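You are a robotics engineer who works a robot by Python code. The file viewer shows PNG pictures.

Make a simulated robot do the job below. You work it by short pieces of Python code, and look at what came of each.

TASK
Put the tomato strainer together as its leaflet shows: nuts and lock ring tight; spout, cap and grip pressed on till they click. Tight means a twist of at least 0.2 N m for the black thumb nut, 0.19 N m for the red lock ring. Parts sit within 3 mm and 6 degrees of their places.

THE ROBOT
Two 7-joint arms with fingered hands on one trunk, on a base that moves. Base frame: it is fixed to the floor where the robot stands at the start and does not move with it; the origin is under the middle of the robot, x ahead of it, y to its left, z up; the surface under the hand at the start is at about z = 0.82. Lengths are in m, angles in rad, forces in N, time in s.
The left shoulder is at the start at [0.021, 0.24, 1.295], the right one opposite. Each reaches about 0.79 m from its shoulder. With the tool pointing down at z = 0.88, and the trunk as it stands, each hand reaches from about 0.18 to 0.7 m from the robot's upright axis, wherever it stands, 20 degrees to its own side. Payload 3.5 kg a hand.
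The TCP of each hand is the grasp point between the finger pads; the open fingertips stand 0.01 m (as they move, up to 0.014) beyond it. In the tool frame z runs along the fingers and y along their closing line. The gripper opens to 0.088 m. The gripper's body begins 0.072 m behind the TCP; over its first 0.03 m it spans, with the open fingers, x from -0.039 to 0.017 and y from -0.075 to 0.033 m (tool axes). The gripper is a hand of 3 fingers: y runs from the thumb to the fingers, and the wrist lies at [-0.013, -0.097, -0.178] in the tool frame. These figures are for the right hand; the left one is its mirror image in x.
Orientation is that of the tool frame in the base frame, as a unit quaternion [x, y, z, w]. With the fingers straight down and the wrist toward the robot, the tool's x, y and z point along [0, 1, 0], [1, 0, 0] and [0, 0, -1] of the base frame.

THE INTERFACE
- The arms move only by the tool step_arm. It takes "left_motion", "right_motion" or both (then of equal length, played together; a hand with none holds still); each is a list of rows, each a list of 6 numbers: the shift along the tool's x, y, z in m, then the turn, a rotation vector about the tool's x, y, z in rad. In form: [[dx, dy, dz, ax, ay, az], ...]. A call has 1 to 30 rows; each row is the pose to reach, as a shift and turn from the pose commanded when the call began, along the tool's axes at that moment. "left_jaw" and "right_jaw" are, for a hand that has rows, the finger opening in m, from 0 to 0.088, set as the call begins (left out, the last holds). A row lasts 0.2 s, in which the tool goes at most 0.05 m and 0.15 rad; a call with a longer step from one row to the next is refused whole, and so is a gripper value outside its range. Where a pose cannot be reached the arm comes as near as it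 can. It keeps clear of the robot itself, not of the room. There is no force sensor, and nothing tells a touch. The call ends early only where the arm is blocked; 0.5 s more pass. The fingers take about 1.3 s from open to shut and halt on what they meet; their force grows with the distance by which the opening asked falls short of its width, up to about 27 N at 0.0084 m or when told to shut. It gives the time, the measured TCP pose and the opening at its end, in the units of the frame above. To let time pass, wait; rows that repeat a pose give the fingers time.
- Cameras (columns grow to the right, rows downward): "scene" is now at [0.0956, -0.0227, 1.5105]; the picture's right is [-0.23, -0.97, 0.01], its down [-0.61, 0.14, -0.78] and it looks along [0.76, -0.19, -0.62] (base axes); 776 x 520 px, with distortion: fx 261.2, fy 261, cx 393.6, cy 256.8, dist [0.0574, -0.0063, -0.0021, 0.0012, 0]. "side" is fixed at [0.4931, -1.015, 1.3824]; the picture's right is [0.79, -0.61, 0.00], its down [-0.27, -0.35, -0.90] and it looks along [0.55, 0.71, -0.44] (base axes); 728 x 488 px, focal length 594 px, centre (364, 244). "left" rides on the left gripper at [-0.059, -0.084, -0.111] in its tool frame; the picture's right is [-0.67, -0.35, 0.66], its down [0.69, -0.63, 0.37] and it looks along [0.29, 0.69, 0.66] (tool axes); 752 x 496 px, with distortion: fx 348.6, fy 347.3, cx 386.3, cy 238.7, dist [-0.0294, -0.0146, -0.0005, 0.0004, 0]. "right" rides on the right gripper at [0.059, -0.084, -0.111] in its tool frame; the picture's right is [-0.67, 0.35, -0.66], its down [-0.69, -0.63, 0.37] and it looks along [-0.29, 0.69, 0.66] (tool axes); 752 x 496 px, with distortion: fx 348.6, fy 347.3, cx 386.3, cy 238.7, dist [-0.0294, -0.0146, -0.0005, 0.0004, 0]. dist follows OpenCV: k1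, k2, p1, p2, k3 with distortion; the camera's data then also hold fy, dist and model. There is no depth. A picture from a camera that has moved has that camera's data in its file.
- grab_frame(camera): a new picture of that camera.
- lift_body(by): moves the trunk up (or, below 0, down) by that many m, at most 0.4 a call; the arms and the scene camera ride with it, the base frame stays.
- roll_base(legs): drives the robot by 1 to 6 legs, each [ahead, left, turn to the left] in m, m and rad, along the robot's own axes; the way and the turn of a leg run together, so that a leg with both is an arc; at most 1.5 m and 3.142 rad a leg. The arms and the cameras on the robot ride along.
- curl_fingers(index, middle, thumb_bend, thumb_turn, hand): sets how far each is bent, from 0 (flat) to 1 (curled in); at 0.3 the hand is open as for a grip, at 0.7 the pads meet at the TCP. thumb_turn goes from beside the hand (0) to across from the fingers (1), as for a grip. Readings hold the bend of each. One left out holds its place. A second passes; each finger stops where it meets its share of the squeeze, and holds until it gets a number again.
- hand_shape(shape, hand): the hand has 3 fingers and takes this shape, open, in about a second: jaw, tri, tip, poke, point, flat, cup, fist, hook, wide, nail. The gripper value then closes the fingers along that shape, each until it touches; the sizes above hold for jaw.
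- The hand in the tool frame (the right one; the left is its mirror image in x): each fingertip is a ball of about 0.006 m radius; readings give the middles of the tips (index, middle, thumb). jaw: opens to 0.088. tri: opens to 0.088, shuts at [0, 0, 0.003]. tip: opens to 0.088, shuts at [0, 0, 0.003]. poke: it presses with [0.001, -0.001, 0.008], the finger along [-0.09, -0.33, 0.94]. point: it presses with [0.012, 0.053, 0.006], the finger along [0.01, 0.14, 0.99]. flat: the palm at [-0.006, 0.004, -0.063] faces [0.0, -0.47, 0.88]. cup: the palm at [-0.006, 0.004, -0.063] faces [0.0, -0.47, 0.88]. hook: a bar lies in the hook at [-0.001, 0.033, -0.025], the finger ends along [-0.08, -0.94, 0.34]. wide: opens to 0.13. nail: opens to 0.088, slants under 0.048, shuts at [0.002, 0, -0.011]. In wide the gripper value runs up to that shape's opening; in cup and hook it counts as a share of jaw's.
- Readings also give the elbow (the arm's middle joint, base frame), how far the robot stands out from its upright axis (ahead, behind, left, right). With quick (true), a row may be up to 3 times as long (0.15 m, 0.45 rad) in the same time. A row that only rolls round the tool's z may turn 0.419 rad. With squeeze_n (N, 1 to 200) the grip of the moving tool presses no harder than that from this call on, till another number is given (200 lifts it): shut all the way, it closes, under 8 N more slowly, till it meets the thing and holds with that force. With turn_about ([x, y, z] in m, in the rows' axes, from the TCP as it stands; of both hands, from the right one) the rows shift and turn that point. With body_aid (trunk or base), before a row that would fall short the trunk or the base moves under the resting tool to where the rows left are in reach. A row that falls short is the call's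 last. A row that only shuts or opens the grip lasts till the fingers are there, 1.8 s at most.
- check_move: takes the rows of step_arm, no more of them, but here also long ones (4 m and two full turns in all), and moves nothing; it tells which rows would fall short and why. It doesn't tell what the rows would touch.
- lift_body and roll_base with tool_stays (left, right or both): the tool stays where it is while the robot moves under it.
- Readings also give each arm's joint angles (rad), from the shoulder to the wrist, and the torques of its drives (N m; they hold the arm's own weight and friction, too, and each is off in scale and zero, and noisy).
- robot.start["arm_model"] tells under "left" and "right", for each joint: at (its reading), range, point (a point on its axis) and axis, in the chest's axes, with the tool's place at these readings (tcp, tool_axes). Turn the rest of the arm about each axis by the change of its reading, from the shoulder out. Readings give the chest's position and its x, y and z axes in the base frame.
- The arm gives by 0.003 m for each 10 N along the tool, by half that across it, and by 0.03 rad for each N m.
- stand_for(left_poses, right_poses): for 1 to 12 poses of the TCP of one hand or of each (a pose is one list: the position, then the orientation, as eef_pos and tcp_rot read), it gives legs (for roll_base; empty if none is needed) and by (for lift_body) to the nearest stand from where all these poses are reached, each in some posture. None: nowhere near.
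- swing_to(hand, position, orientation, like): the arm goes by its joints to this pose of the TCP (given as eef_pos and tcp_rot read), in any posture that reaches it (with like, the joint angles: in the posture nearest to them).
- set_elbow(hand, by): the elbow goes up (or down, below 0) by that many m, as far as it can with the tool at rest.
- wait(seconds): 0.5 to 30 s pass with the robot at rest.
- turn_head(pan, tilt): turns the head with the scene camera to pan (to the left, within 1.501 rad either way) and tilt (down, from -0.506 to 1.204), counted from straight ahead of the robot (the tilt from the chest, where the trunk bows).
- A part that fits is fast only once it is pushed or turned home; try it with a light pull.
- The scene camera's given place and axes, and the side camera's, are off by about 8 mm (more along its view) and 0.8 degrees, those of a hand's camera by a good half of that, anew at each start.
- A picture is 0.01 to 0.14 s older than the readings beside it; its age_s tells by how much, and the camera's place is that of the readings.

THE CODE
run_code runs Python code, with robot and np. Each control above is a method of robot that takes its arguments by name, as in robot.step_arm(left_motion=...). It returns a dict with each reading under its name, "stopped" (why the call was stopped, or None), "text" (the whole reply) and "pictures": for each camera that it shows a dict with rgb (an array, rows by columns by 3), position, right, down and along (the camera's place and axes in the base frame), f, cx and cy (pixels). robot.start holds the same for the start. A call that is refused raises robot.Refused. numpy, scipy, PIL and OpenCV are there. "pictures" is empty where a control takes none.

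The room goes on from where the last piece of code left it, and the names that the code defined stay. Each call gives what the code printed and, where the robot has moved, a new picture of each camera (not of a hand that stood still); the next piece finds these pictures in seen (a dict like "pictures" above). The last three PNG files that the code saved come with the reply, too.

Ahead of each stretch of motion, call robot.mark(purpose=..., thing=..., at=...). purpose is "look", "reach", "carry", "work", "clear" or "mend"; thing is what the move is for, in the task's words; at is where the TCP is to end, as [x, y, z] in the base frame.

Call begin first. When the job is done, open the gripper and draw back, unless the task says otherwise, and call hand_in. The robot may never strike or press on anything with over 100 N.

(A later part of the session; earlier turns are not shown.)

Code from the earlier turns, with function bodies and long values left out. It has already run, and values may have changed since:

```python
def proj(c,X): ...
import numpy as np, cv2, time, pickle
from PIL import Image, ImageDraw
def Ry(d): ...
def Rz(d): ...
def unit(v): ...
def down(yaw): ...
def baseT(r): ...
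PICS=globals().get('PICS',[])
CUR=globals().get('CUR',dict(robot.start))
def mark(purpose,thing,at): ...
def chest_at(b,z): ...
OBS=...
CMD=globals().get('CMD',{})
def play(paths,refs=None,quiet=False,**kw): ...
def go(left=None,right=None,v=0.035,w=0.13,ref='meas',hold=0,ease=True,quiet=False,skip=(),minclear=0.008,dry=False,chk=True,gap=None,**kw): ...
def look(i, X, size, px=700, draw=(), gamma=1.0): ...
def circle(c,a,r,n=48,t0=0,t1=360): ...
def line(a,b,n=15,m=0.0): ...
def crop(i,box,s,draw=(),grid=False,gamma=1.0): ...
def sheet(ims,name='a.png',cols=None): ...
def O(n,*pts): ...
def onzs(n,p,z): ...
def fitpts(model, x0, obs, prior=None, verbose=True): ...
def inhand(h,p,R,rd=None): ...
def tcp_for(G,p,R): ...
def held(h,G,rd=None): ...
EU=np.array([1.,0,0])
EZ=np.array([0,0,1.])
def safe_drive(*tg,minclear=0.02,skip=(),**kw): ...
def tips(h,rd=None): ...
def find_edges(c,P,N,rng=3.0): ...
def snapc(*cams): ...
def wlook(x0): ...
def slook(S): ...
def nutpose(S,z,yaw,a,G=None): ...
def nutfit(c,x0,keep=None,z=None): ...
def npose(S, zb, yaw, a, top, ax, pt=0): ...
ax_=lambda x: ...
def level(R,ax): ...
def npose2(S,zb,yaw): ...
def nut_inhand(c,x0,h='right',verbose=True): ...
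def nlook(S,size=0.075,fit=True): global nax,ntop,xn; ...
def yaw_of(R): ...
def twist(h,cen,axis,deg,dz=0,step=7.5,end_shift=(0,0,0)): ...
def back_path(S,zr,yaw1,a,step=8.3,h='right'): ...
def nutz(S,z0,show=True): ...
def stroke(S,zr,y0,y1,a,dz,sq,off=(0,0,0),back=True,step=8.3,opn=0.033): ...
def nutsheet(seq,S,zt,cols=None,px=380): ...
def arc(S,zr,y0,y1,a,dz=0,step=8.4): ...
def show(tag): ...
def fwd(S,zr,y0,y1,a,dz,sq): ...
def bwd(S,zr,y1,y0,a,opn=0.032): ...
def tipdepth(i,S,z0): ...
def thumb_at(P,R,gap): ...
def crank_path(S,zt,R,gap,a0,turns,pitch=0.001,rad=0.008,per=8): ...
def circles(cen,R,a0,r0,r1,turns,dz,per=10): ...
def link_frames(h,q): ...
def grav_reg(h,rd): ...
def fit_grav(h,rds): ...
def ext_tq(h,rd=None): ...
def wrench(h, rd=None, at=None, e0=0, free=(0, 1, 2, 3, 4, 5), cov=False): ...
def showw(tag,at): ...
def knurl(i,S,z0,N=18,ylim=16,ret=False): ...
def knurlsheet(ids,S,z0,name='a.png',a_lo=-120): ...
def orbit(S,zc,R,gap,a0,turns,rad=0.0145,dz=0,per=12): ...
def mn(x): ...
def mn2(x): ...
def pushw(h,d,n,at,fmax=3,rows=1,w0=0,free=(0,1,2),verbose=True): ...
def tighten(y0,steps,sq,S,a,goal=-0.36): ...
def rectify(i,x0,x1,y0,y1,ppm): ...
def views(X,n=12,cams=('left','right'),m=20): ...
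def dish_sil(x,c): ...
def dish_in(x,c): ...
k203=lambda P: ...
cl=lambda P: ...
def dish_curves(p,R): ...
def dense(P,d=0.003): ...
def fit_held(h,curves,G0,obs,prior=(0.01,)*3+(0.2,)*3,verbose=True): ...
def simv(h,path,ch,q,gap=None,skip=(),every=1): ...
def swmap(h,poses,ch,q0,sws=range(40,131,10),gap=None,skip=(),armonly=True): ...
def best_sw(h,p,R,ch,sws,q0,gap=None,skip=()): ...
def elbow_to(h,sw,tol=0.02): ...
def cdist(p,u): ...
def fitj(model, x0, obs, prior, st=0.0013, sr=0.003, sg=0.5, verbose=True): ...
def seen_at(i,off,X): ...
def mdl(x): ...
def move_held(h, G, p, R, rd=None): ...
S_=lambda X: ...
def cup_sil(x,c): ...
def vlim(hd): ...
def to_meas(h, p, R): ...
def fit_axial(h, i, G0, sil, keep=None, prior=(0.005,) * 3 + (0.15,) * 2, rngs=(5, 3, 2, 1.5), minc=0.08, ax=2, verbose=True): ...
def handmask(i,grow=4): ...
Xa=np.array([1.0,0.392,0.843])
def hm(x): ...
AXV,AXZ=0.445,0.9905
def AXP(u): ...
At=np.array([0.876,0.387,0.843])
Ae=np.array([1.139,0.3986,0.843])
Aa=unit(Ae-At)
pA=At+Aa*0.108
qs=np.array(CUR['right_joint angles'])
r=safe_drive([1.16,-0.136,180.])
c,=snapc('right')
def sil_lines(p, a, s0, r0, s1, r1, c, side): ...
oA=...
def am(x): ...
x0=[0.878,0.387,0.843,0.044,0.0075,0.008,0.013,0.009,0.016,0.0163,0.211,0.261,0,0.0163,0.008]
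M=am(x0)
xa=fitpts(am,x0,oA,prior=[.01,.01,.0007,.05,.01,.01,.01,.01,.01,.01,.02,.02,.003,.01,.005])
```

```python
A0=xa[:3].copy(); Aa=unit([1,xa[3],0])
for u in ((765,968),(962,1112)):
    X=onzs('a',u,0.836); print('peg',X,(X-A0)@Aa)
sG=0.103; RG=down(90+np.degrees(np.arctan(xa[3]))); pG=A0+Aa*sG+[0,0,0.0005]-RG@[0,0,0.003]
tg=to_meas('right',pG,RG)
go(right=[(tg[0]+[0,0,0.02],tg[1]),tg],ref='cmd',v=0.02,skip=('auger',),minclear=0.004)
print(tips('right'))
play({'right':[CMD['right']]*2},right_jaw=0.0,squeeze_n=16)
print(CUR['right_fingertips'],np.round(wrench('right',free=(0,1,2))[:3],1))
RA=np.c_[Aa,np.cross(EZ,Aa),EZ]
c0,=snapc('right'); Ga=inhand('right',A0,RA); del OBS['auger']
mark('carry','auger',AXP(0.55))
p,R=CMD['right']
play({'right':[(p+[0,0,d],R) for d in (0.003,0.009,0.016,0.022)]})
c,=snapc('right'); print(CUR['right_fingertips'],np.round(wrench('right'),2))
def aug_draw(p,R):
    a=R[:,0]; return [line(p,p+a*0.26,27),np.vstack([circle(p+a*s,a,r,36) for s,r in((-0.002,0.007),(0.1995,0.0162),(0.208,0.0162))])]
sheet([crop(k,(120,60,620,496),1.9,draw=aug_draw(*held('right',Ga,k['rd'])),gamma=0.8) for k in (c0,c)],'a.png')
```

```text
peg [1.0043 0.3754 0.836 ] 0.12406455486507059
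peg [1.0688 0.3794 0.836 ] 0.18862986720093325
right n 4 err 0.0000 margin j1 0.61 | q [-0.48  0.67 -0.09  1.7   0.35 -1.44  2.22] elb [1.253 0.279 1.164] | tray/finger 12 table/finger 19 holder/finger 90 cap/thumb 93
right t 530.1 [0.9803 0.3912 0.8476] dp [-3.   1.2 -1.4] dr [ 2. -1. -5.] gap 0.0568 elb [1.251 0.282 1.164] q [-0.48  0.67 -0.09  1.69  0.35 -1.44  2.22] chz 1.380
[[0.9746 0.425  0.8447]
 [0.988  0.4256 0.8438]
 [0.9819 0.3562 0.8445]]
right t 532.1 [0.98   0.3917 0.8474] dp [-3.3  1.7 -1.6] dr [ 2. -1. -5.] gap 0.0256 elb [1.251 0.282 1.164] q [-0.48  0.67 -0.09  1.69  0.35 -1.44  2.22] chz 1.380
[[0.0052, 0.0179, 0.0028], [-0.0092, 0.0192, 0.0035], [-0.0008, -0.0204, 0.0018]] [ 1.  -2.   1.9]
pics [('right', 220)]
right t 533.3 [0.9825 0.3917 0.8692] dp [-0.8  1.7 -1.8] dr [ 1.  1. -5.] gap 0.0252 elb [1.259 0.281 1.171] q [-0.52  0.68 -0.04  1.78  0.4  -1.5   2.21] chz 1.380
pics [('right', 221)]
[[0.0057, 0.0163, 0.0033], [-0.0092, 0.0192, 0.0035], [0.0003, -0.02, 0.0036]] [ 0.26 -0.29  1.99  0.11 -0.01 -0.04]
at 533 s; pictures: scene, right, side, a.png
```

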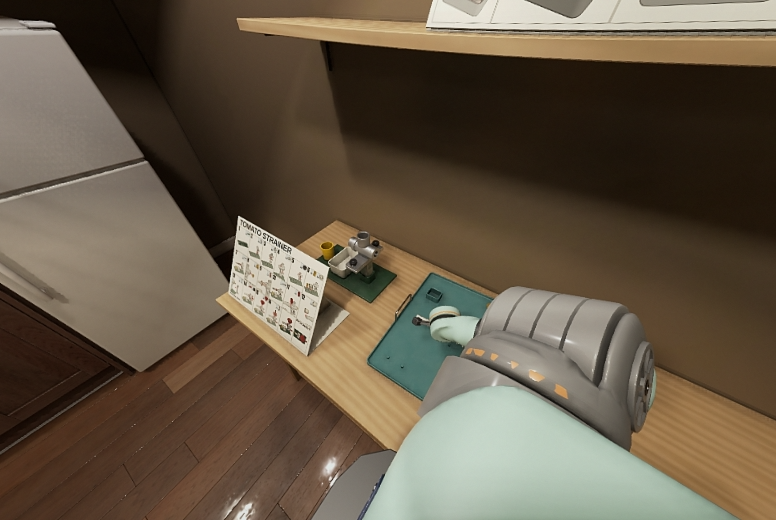

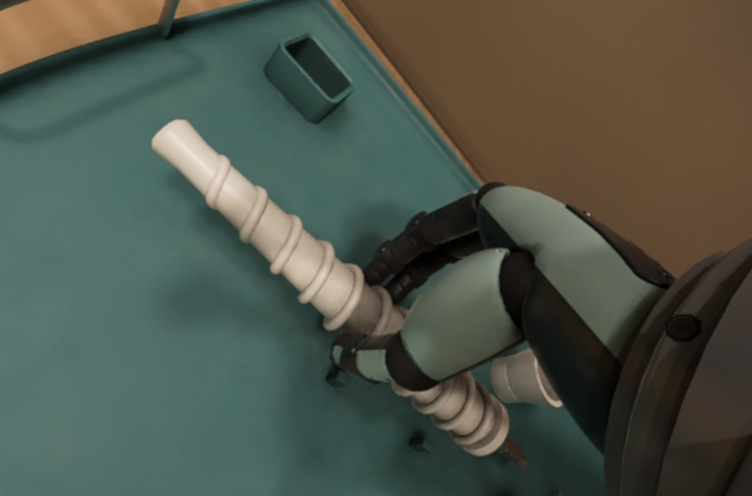

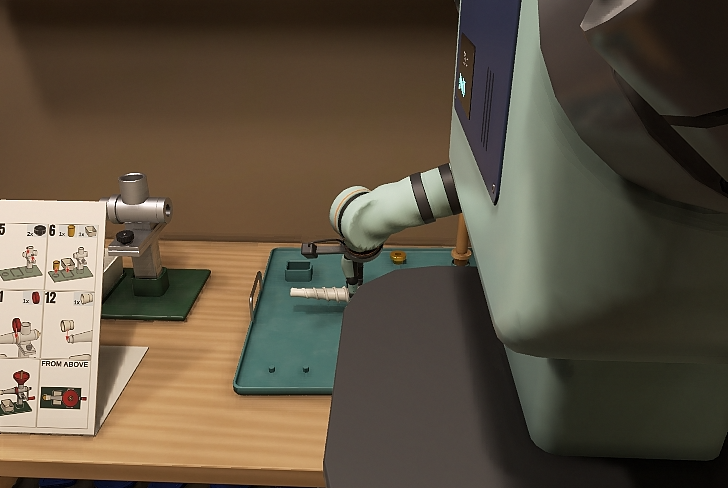

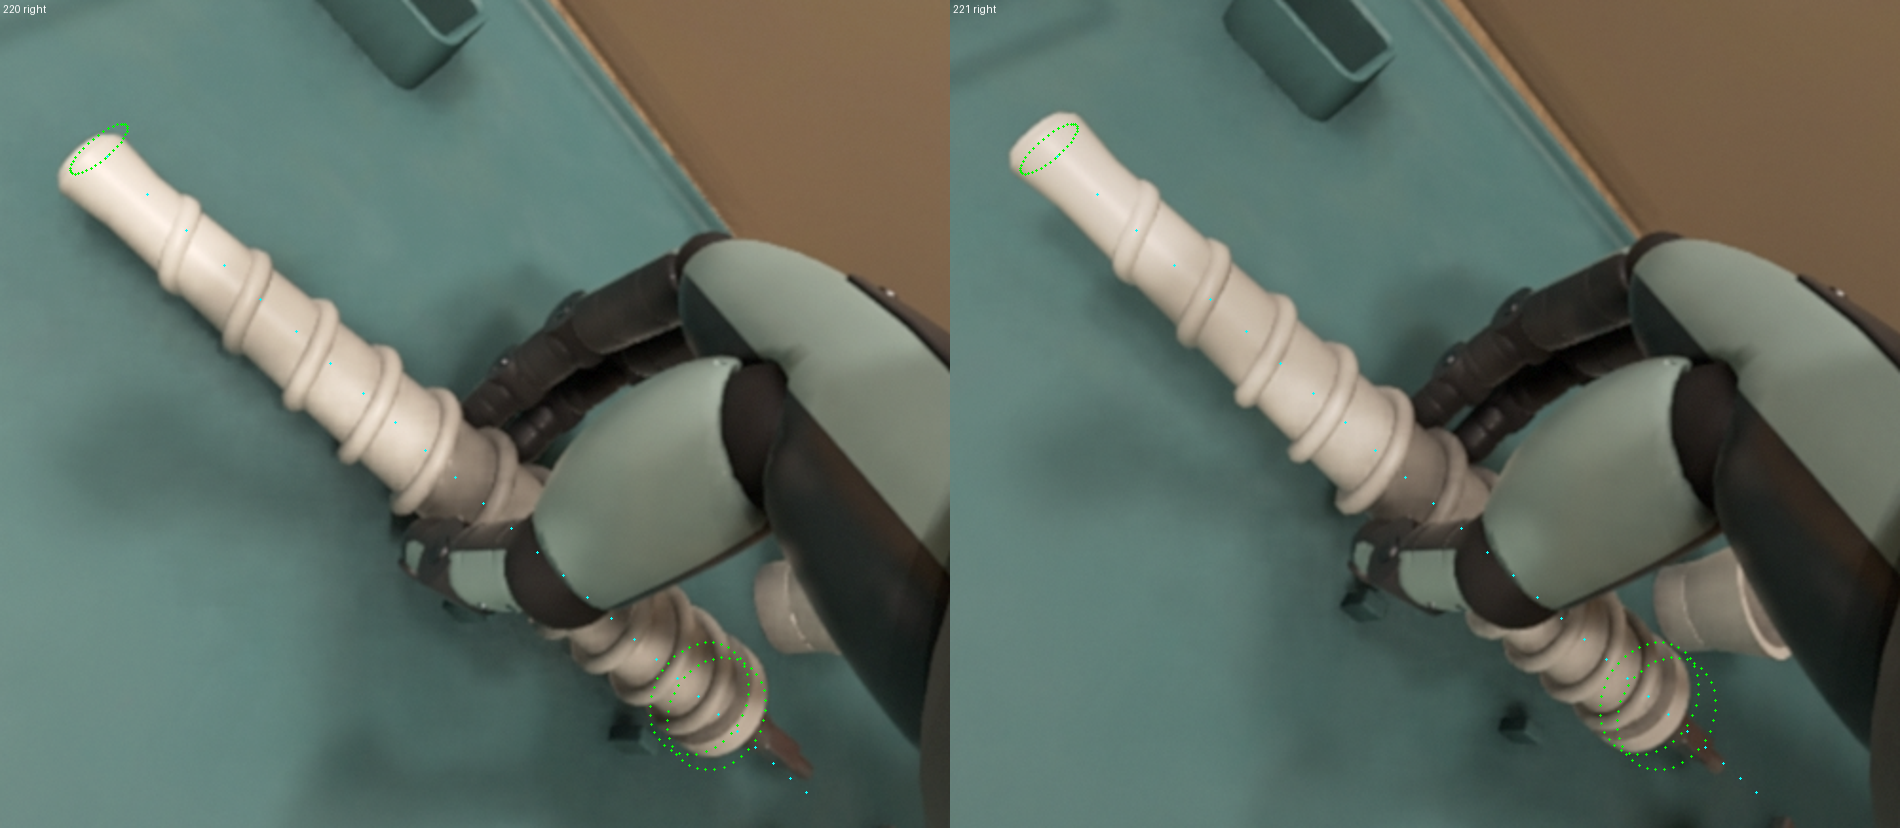

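```python
def aug_curves(p,R):
    x=xa; a=R[:,0]; C=lambda s,r:cl(circle(p+a*s,a,r,48))
    return dict(tip=C(0,x[4]),cl=lambda c:sil_lines(p,a,0.02,x[5],0.11,x[6],c,1),cu=lambda c:sil_lines(p,a,0.02,x[5],0.11,x[6],c,-1),
      fl=lambda c:sil_lines(p,a,0.015,x[7],0.11,x[8],c,1),fu=lambda c:sil_lines(p,a,0.015,x[7],0.11,x[8],c,-1),
      gl=lambda c:sil_lines(p,a,0.09,x[9],0.21,x[9],c,1),gu=lambda c:sil_lines(p,a,0.09,x[9],0.21,x[9],c,-1),df=C(x[10],x[13]),db=C(x[10]-x[14],x[13]),end=p+a*x[11])
def OB(n,**kw): return [(k,o) for k,v in kw.items() for o in O(n,*v)]
obs=OB('a',tip=[(1010,158),(1076,115),(1035,125)],cl=[(1155,297),(1218,360),(1277,420),(1328,472)],cu=[(1187,222),(1255,283),(1317,333),(1372,383)],
  fl=[(1118,279),(1183,344),(1241,404),(1294,459),(1342,510)],fu=[(1154,184),(1224,243),(1290,298),(1350,348),(1406,393)],gl=[(1508,665),(1545,695)],df=[(1637,752),(1675,730),(1690,690)],db=[(1612,742),(1650,722),(1675,680)],end=[(1718,768)])
Ga=fit_held('right',aug_curves,Ga,obs,prior=(0.01,0.01,0.01,0.001,0.2,0.2))
p_,R_=held('right',Ga); print((tips('right')-p_)@R_, 'tool', Ga[0]+Ga[1][:,0]*0.103,Ga[1][:,0])
```

```text
fit [ 0.0014 -0.0052 -0.009   0.      0.0827 -0.0423] sd [0.27 0.47 0.68 1.   3.81 2.68] res [-1.9 -0.5  0.8 -0.4 -1.3 -1.6 -1.7 -0.2  0.7 -0.7  0.3  1.3  0.  -0.3 -0.4 -0.   1.4  1.1  0.6  0.2 -0.9  1.9  1.5  0.  -0.1 -0.8 -1.8  1.6 -0.7  0.5  0.4]
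in hand [ 0.1031 -0.006  -0.0042] world [0.8798 0.3802 0.8742] axes [[0.993, 0.084, -0.083], [-0.084, 0.996, 0.001], [0.083, 0.006, 0.997]]
[[ 0.0986  0.018   0.0001]
 [ 0.1136  0.0203  0.0011]
 [ 0.1024 -0.0185  0.0003]] tool [ 0.0005 -0.0015  0.0039] [-0.996   0.0439  0.0782]
at 533 s; pictures: none, as the robot has not moved
```

```python
def aug_level(G,s,X,pitch=0,yaw=0):
    # hand pose that puts auger point s at X with its axis along +U (pitch: nose up), keeping the flat up
    R=Rz(yaw)@Ry(-pitch); return tcp_for(G,np.array(X)-R[:,0]*s,R)
b0=baseT(CUR); b1=np.array([0.70,-0.134,180.])
tg=aug_level(Ga,0.103,[0.385+b0[0]-b1[0],0.445,1.085]); print(tg)
p,R=CMD['right']
go(right=[(p+[0,0.01,0.04],R),tg],ref='cmd',v=0.03)
c,=snapc('right'); print(CUR['right_fingertips'])
sheet([crop(k,(120,60,620,496),1.9,draw=aug_draw(*held('right',Ga,k['rd'])),gamma=0.8) for k in (PICS[221],c)],'a.png')
```

```text
(array([0.8285, 0.4465, 1.0889]), array([[-0.996 ,  0.0439,  0.0782],
       [ 0.0437,  0.999 , -0.0039],
       [-0.0783, -0.0004, -0.9969]]))
right n 11 err 0.0000 margin j6 0.32 | q [ 0.07  0.76  0.29  1.77  1.08 -2.54  2.26] elb [1.091 0.313 1.171] | tray/finger 48 table/finger 55 holder/finger 107 cap/thumb 109
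right t 536.0 [0.8277 0.4441 1.0863] dp [-0.8 -2.4 -2.6] dr [ 5. -1.  4.] gap 0.0247 elb [1.096 0.314 1.171] q [ 0.06  0.76  0.29  1.79  1.09 -2.55  2.27] chz 1.379
pics [('right', 222)]
[[0.0033, 0.0176, 0.0029], [-0.0089, 0.0187, 0.0032], [0.0017, -0.02, 0.0022]]
at 536 s; pictures: scene, right, side, a.png
```

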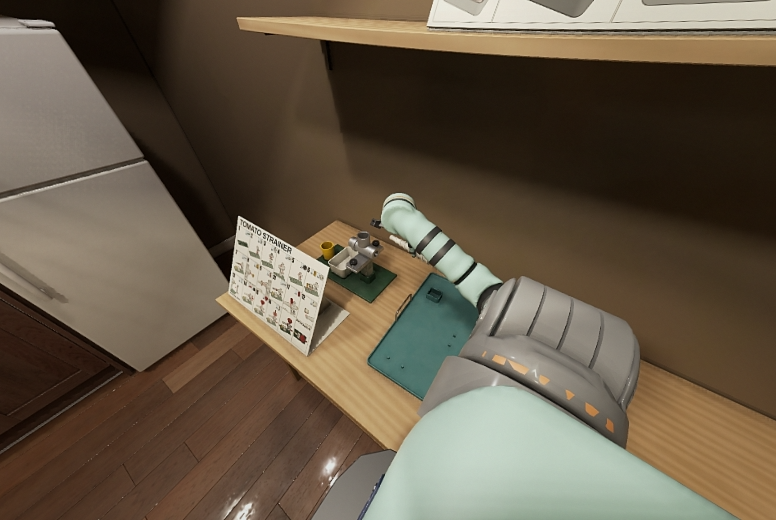

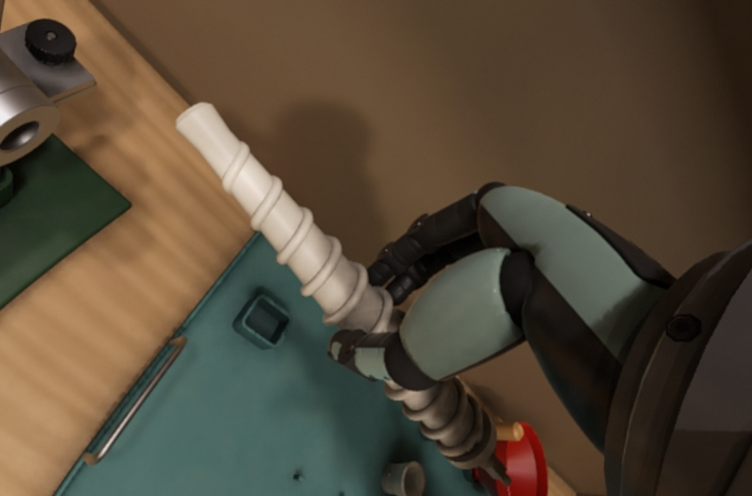

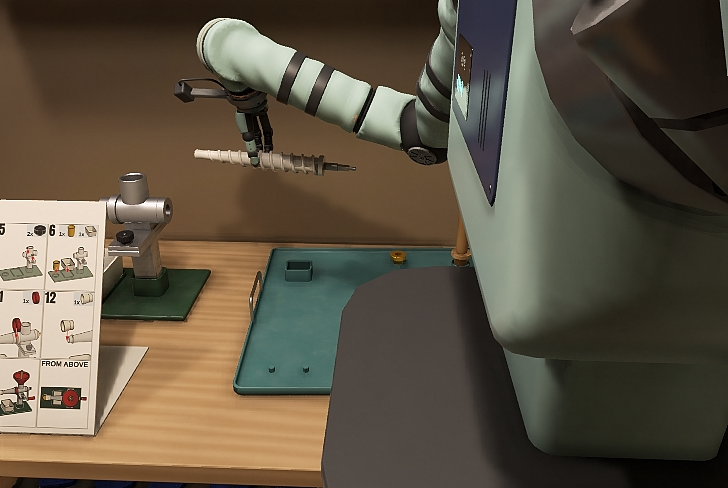

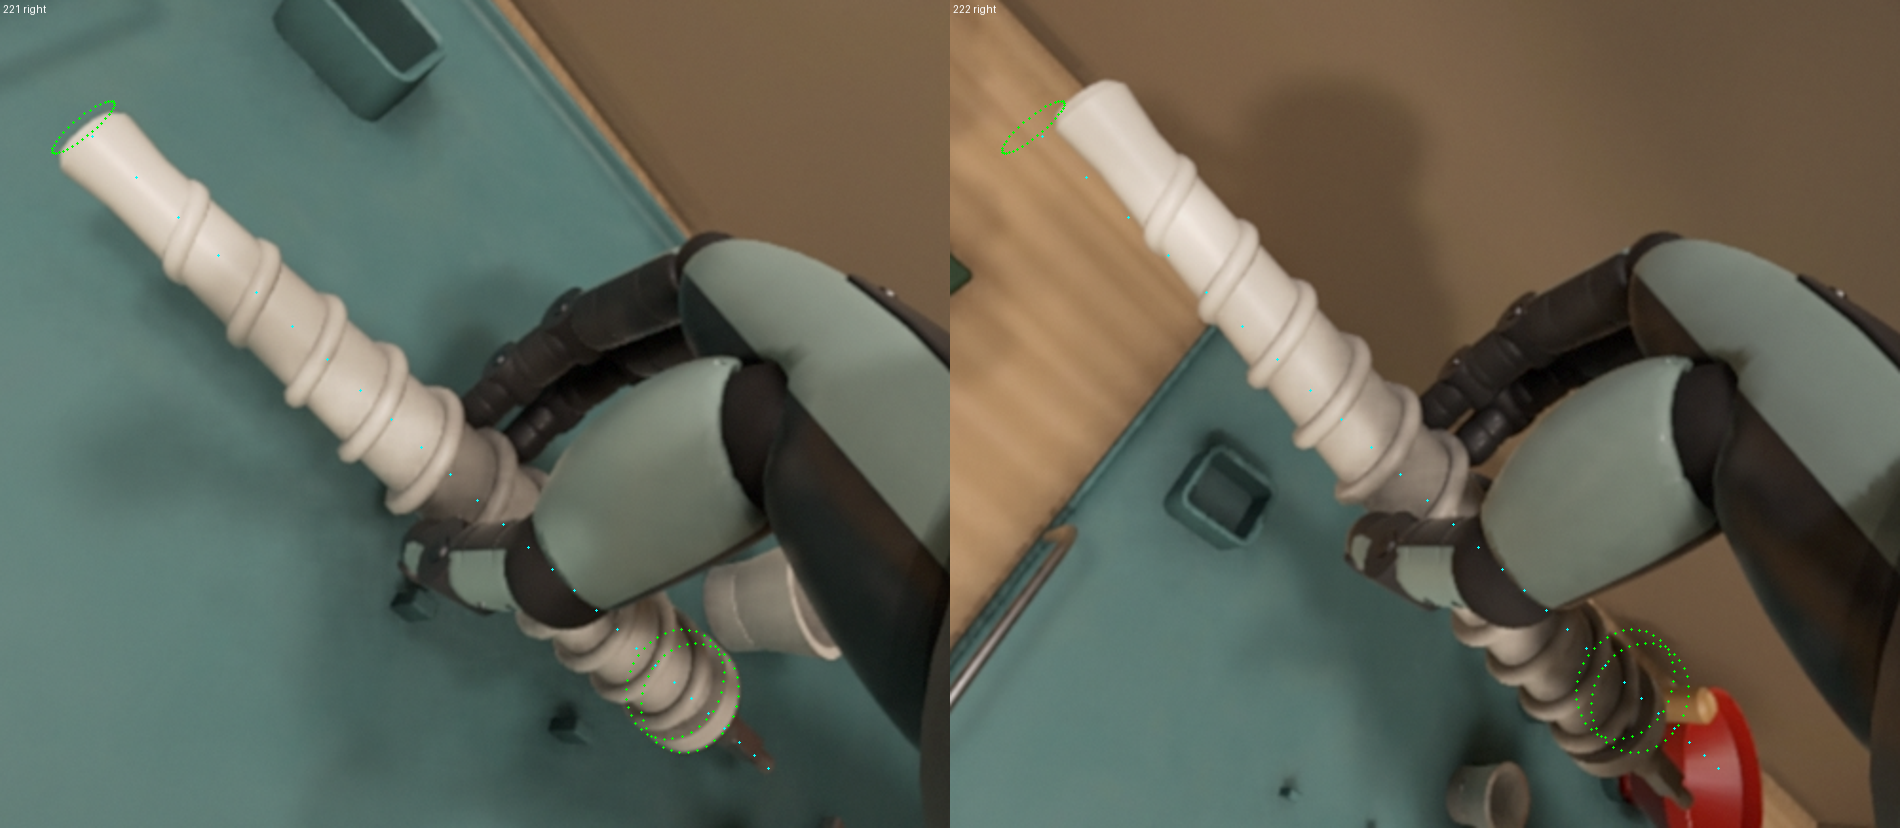

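```python
obs=OB('a',tip=[(1057,122),(1124,84),(1083,90)],cl=[(1185,280),(1235,346),(1283,408),(1325,462)],cu=[(1222,203),(1280,268),(1333,322),(1385,375)],
  fl=[(1151,246),(1204,318),(1254,383),(1299,444),(1340,500)],fu=[(1192,160),(1254,227),(1311,288),(1364,342),(1414,392)],gl=[(1457,640),(1490,678),(1522,714),(1555,745)],df=[(1603,777),(1645,755),(1667,715)],end=[(1685,803)])
Ga2=fit_held('right',aug_curves,Ga,obs,prior=(0.01,0.01,0.01,0.001,0.2,0.2))
p_,R_=held('right',Ga2); print((tips('right')-p_)@R_, 'tool', Ga2[0]+Ga2[1][:,0]*0.103,Ga2[1][:,0])
cs,=snapc('side')
sheet([crop(cs,(180,120,380,200),8,draw=aug_draw(*held('right',Ga2)))],'b.png')
```

```text
fit [ 0.0005  0.0107 -0.0037  0.      0.0521  0.0915] sd [0.34 0.75 0.86 1.   4.69 4.19] res [-2.6  0.1 -0.4  0.9  0.8  0.5  0.2 -0.2  0.5 -0.8 -2.1 -1.1 -1.  -1.7 -1.4 -0.9  1.4  1.5  1.4  0.4 -0.8  0.3  1.2  1.8  0.3 -0.3  0.4 -2.9 -0.2  1.6]
in hand [ 0.1037  0.0047 -0.0079] world [0.7256 0.4545 1.0867] axes [[0.995, -0.087, -0.049], [0.087, 0.996, 0.011], [0.048, -0.015, 0.999]]
[[ 0.1002  0.0177  0.0022]
 [ 0.1123  0.0194  0.0034]
 [ 0.1035 -0.0198  0.0035]] tool [ 0.0016 -0.0002  0.0055] [-0.9904 -0.0471  0.13  ]
pics [('side', 223)]
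at 536 s; pictures: b.png
```

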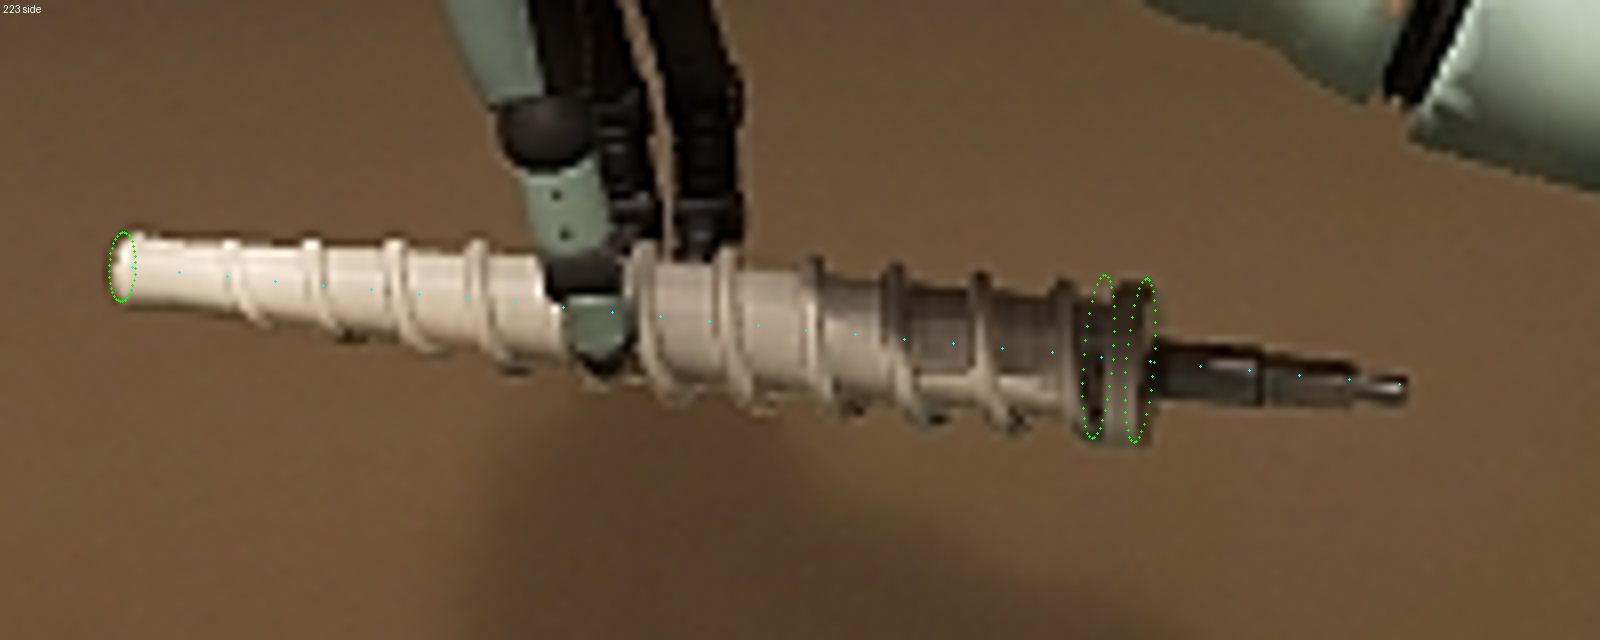

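```python
Ga=Ga2
tg=aug_level(Ga,0.103,[0.83,0.445,1.10],pitch=1)
go(right=[tg],ref='cmd',w=0.06)
r=safe_drive([0.695,-0.134,180.]); assert not r['stopped']
c,=snapc('right'); print(CUR['t'],CUR['right_fingertips'])
sheet([crop(c,(120,60,620,496),2.2,draw=aug_draw(*held('right',Ga,c['rd'])),gamma=0.8)],'a.png')
```

```text
right n 2 err 0.0000 margin j6 0.21 | q [ 0.09  0.77  0.31  1.8   1.18 -2.65  2.21] elb [1.085 0.317 1.174] | leaflet/cam 164 hTube/finger 170 wall/finger 179 hNeck/finger 186
right t 537.6 [0.831  0.4436 1.1041] dp [ 0.1 -1.7 -1.6] dr [ 3.  1. -1.] gap 0.0246 elb [1.085 0.315 1.172] q [ 0.08  0.76  0.32  1.81  1.18 -2.66  2.22] chz 1.379
drive left fridge/finger 586 table/thumb 630 leaflet/thumb 640
drive right leaflet/upper 52 hNeck/finger 61 hCollar/finger 94
base margin 0.006
base [  0.7069  -0.132  180.032 ]
pics [('right', 224)]
540.9 [[0.0036, 0.0166, 0.0027], [-0.0089, 0.0187, 0.0032], [-0.0011, -0.0197, 0.0031]]
at 541 s; pictures: scene, right, left, side, a.png
```

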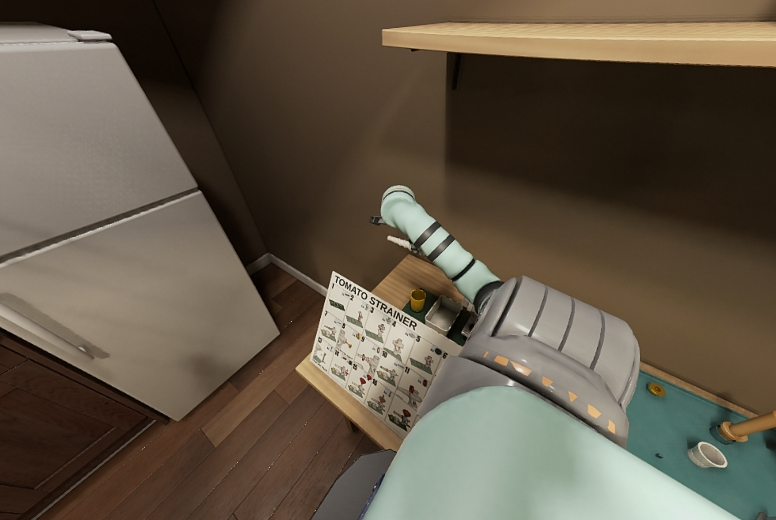

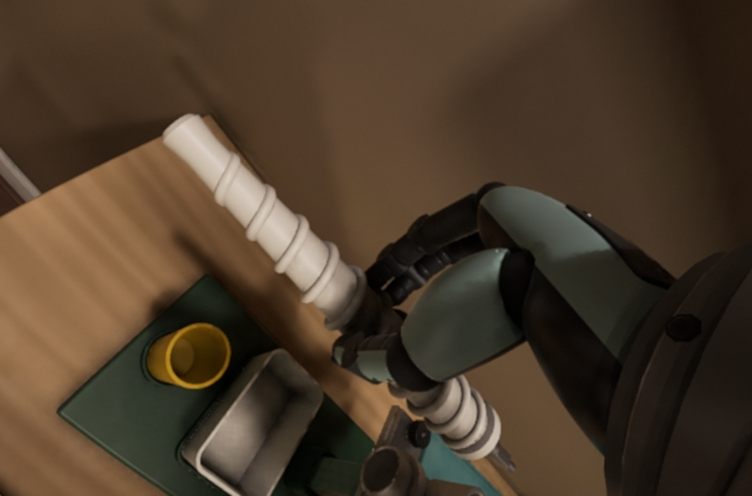

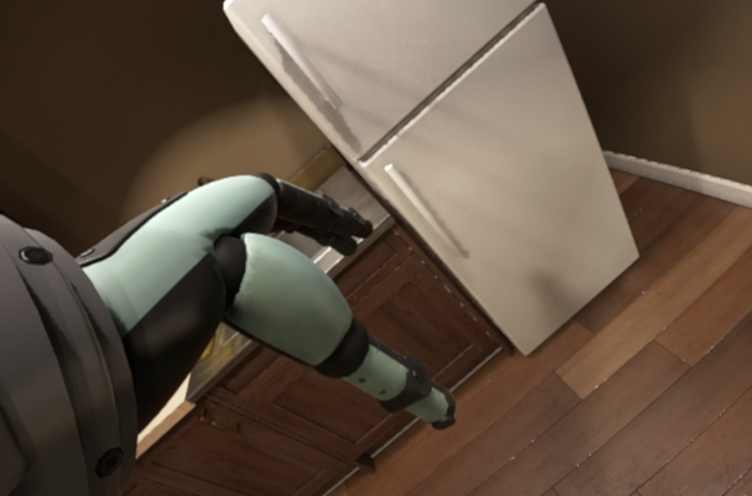

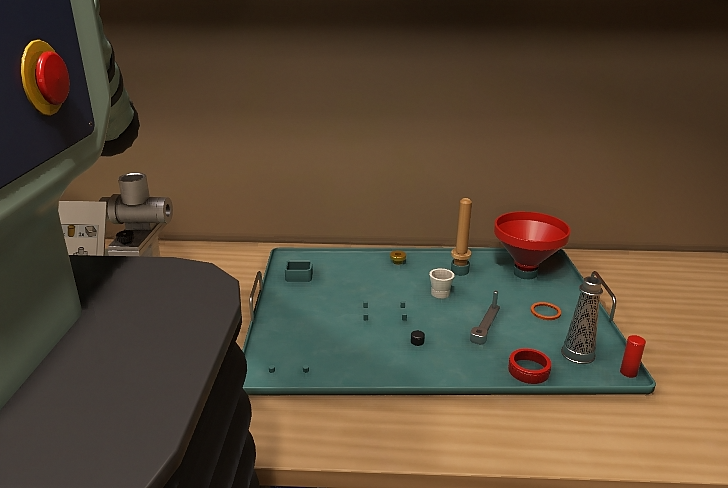

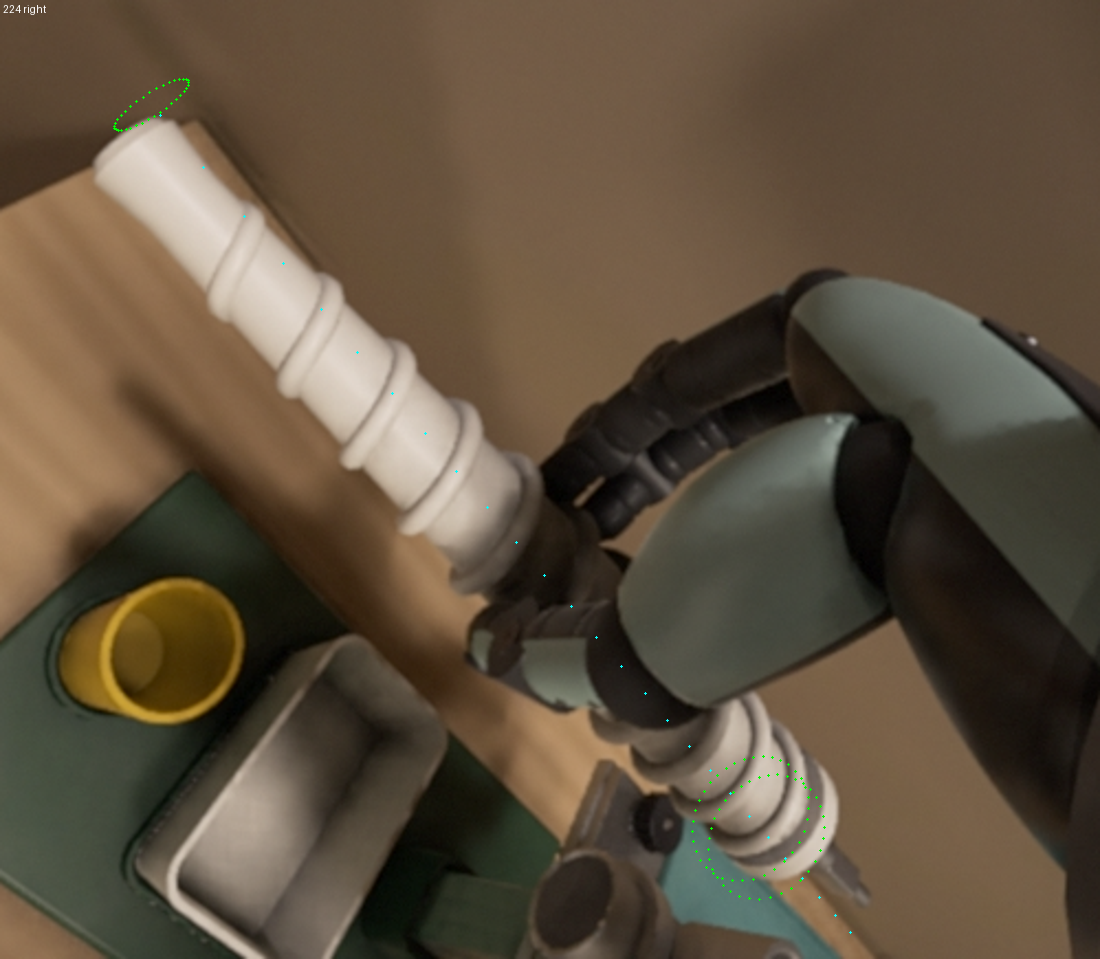

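```python
obs=OB('a',tip=[(95,172),(176,122),(130,134)],cl=[(255,353),(322,422),(383,488),(435,545)],cu=[(292,250),(366,322),(428,383),(495,447)],
  fl=[(213,315),(283,395),(346,466),(403,531),(455,590)],fu=[(258,207),(338,279),(410,346),(476,407),(535,461)],gl=[(595,735),(637,772),(675,808)],gu=[(760,697),(790,733)],df=[(775,881),(820,857),(840,805)],end=[(866,900)])
Ga=fit_held('right',aug_curves,Ga,obs,prior=(0.01,0.01,0.01,0.001,0.2,0.2))
def aug_info(G):
    p_,R_=held('right',G); a=R_[:,0]
    print('tips',np.round((tips('right')-p_)@R_*1e3,1).tolist(),'axis in tool',np.round(G[1][:,0],3),'| pitch %.1f yaw %.1f'%(np.degrees(np.arcsin(a[2])),np.degrees(np.arctan2(a[1],a[0]))),'disc',p_+a*0.208,'end',p_+a*0.26)
aug_info(Ga)
tg=aug_level(Ga,0.26,AXP(0.558-0.012))
go(right=[(tg[0]+[0,0,0.05],tg[1]),tg],ref='cmd',v=0.03)
c,=snapc('right')
sheet([crop(c,(120,60,620,496),2.2,draw=aug_draw(*held('right',Ga,c['rd']))+[circle(AXP(0.558),EU,0.0197)],gamma=0.8)],'a.png')
```

```text
fit [-0.003  -0.0095 -0.0011 -0.     -0.0017 -0.0774] sd [0.27 0.5  0.67 1.   3.43 2.62] res [-1.2  0.1  1.3  3.   0.9  0.  -0.4 -0.8 -0.3  0.5  0.7  0.1 -0.1 -0.5 -0.5 -0.5  1.  -0.  -0.2 -0.4 -0.7  0.6  0.1  0.6 -0.5  0.3 -0.3  0.8 -0.5 -0.   0.1]
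in hand [ 0.1007 -0.0049 -0.009 ] world [0.2943 0.4397 1.0973] axes [[0.997, 0.078, 0.021], [-0.078, 0.997, -0.01], [-0.021, 0.008, 1.0]]
tips [[98.4, 18.6, 0.9], [110.9, 20.3, 2.0], [102.0, -17.8, 1.1]] axis in tool [-0.991  0.03   0.128] | pitch 1.2 yaw 4.5 disc [0.5016 0.456  1.1015] end [0.5535 0.46   1.1026]
right n 5 err 0.0000 margin j6 0.29 | q [ 0.04  0.78  0.06  1.57  0.87 -2.15  2.19] elb [0.66  0.32  1.171] | leaflet/upper 49 cup/finger 85 hNeck/upper 105 dishB/finger 120
right t 542.4 [0.3867 0.4434 0.9968] dp [-0.4 -3.5  2.3] dr [ 2.  3. -2.] gap 0.0235 elb [0.66  0.32  1.169] q [ 0.04  0.77  0.07  1.59  0.88 -2.18  2.2 ] chz 1.379
pics [('right', 225)]
at 542 s; pictures: scene, right, side, a.png
```

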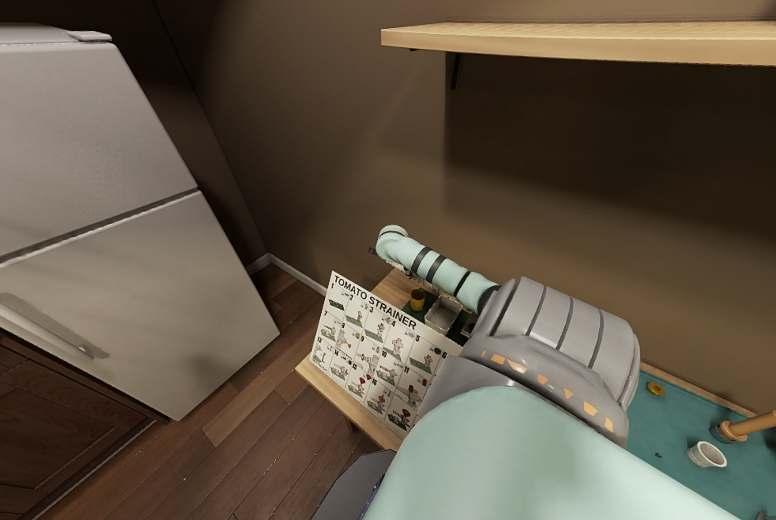

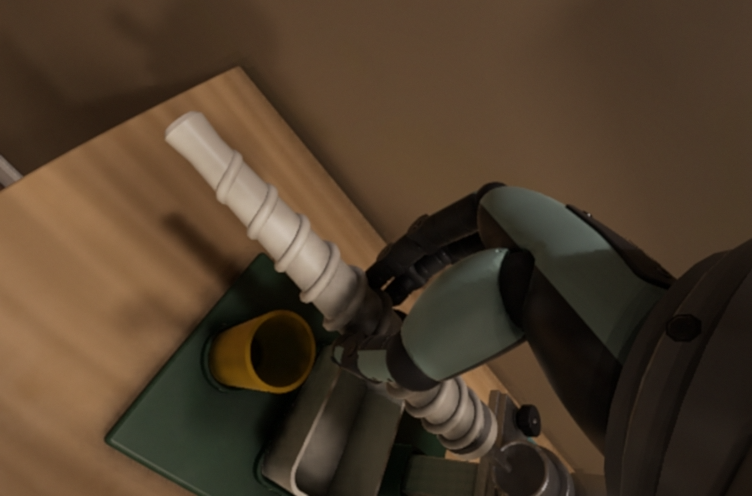

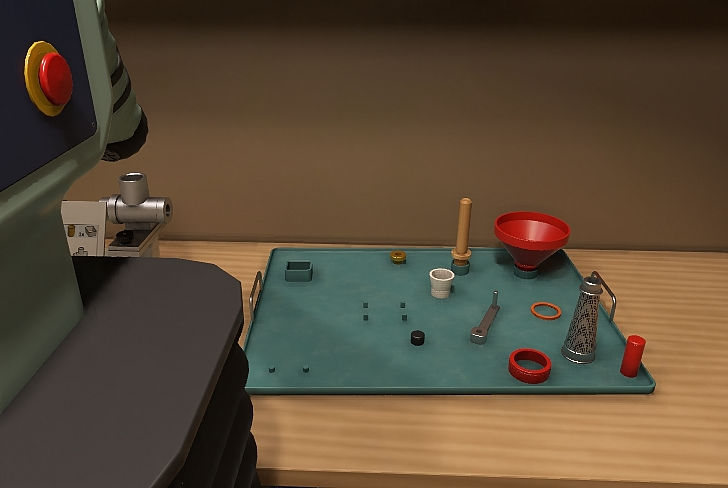

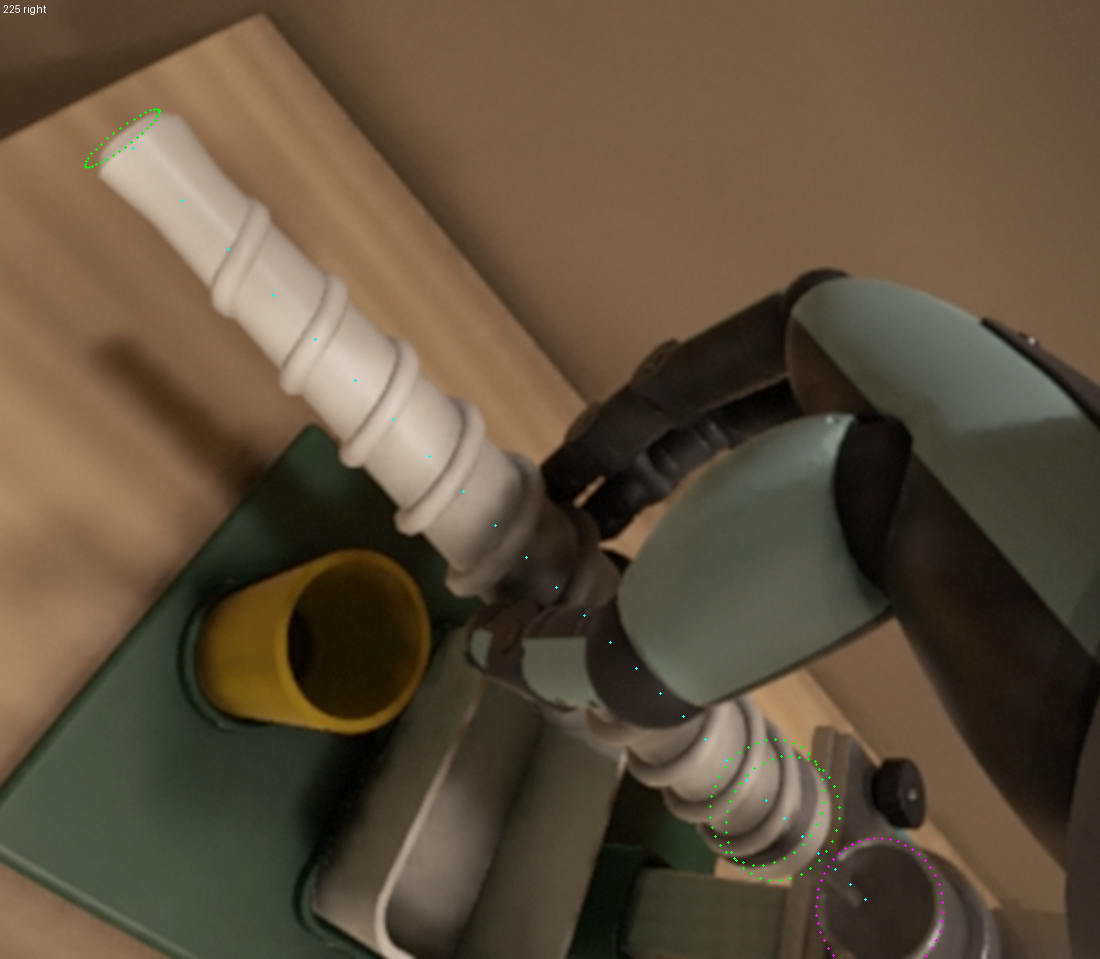

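```python
def make_tracker(h,curves,G,obs):
    T=[]
    for n,(i,u) in obs:
        c=PICS[i]; p,R=held(h,G,c['rd']); X=curves(p,R)[n]; X=np.atleast_2d(X(c) if callable(X) else X)
        if len(X)==1: continue
        D=np.vstack([line(X[k],X[k+1],20)[:-1] for k in range(len(X)-1)]); P=proj(c,D); k=min(np.argmin(np.linalg.norm(P-u,axis=1)),len(D)-2)
        t=unit(P[k+1]-P[k]); N=np.array([t[1],-t[0]]); d,w=find_edges(c,P[k][None],N[None],2.5)
        T.append((n,(D[k]-p)@R,(D[k+1]-p)@R,float(d[0]) if w[0]>0.03 and abs(d[0])<1.6 else 0.0))
    return T
def run_tracker(h,curves,T,G,i,prior,rngs=(9,5,2.5),names=None,verbose=True):
    c=PICS[i]; G0=G
    for rng in rngs:
        p,R=held(h,G,c['rd']); TT=[t for t in T if names is None or t[0] in names]
        P=proj(c,np.array([t[1] for t in TT])@R.T+p); P2=proj(c,np.array([t[2] for t in TT])@R.T+p); t_=P2-P; t_/=np.linalg.norm(t_,axis=1)[:,None]; N=np.c_[t_[:,1],-t_[:,0]]
        d,w=find_edges(c,P,N,rng); d=d-np.array([t[3] for t in TT])
        ob=[(t[0],(i,P[k]+d[k]*N[k])) for k,t in enumerate(TT) if w[k]>0.05]
        G=fit_held(h,curves,G,ob,prior,verbose=verbose and rng==rngs[-1])
    run_tracker.obs=ob; return G
PA=(0.01,0.01,0.01,0.001,0.2,0.2)
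TA=make_tracker('right',aug_curves,Ga,obs)
Ga=run_tracker('right',aug_curves,TA,Ga,225,PA); aug_info(Ga)
def aug_view(i,name='a.png'):
    c=PICS[i]; p,R=held('right',Ga,c['rd']); im=crop(i,(120,60,620,496),2.1,gamma=0.8); D=ImageDraw.Draw(im)
    for n,(j,u) in run_tracker.obs: x,y=(u-[120,60]+.5)*2.1-.5; D.ellipse([x-2,y-2,x+2,y+2],fill='red')
    sheet([im,look(i,AXP(0.552),0.075,915,draw=[circle(AXP(0.558),EU,0.0197),circle(p+R[:,0]*0.208,R[:,0],0.0162),circle(AXP(0.5592),EU,0.0169)],gamma=0.55)],name)
aug_view(225)
```

```text
fit [-0.0017 -0.003  -0.0043 -0.      0.0261 -0.0171] sd [ 0.69  1.45  1.9   1.   11.07  8.34] res [-1.3  1.   0.4  0.5  0.6  3.1 -0.2  0.3 -1.3 -2.7 -1.3  1.  -0.3 -1.8  1.6 -0.   0.1 -0.3]
in hand [ 0.1024 -0.0016 -0.0072] world [0.2849 0.4457 0.9907] axes [[1.0, -0.025, 0.001], [0.025, 1.0, 0.004], [-0.001, -0.004, 1.0]]
tips [[99.3, 17.6, 2.5], [111.8, 19.7, 3.6], [103.8, -18.7, 2.8]] axis in tool [-0.992  0.006  0.126] | pitch 0.1 yaw -1.5 disc [0.4928 0.4405 0.991 ] end [0.5448 0.4391 0.9911]
at 542 s; pictures: none, as the robot has not moved
```

```python
def aug_view(i,name='a.png'):
    c=PICS[i]; p,R=held('right',Ga,c['rd']); im=crop(i,(140,70,600,496),2.1,gamma=0.8); D=ImageDraw.Draw(im)
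    for n,(j,u) in run_tracker.obs: x,y=(u-[140,70]+.5)*2.1-.5; D.ellipse([x-2,y-2,x+2,y+2],fill='red')
    sheet([im,look(i,AXP(0.545),0.075,900,draw=[circle(AXP(0.558),EU,0.0197),circle(p+R[:,0]*0.208,R[:,0],0.0162),circle(AXP(0.5592),EU,0.0169)],gamma=0.55)],name)
aug_view(225); print(len(TA))
```

```text
29
at 542 s; pictures: a.png
```

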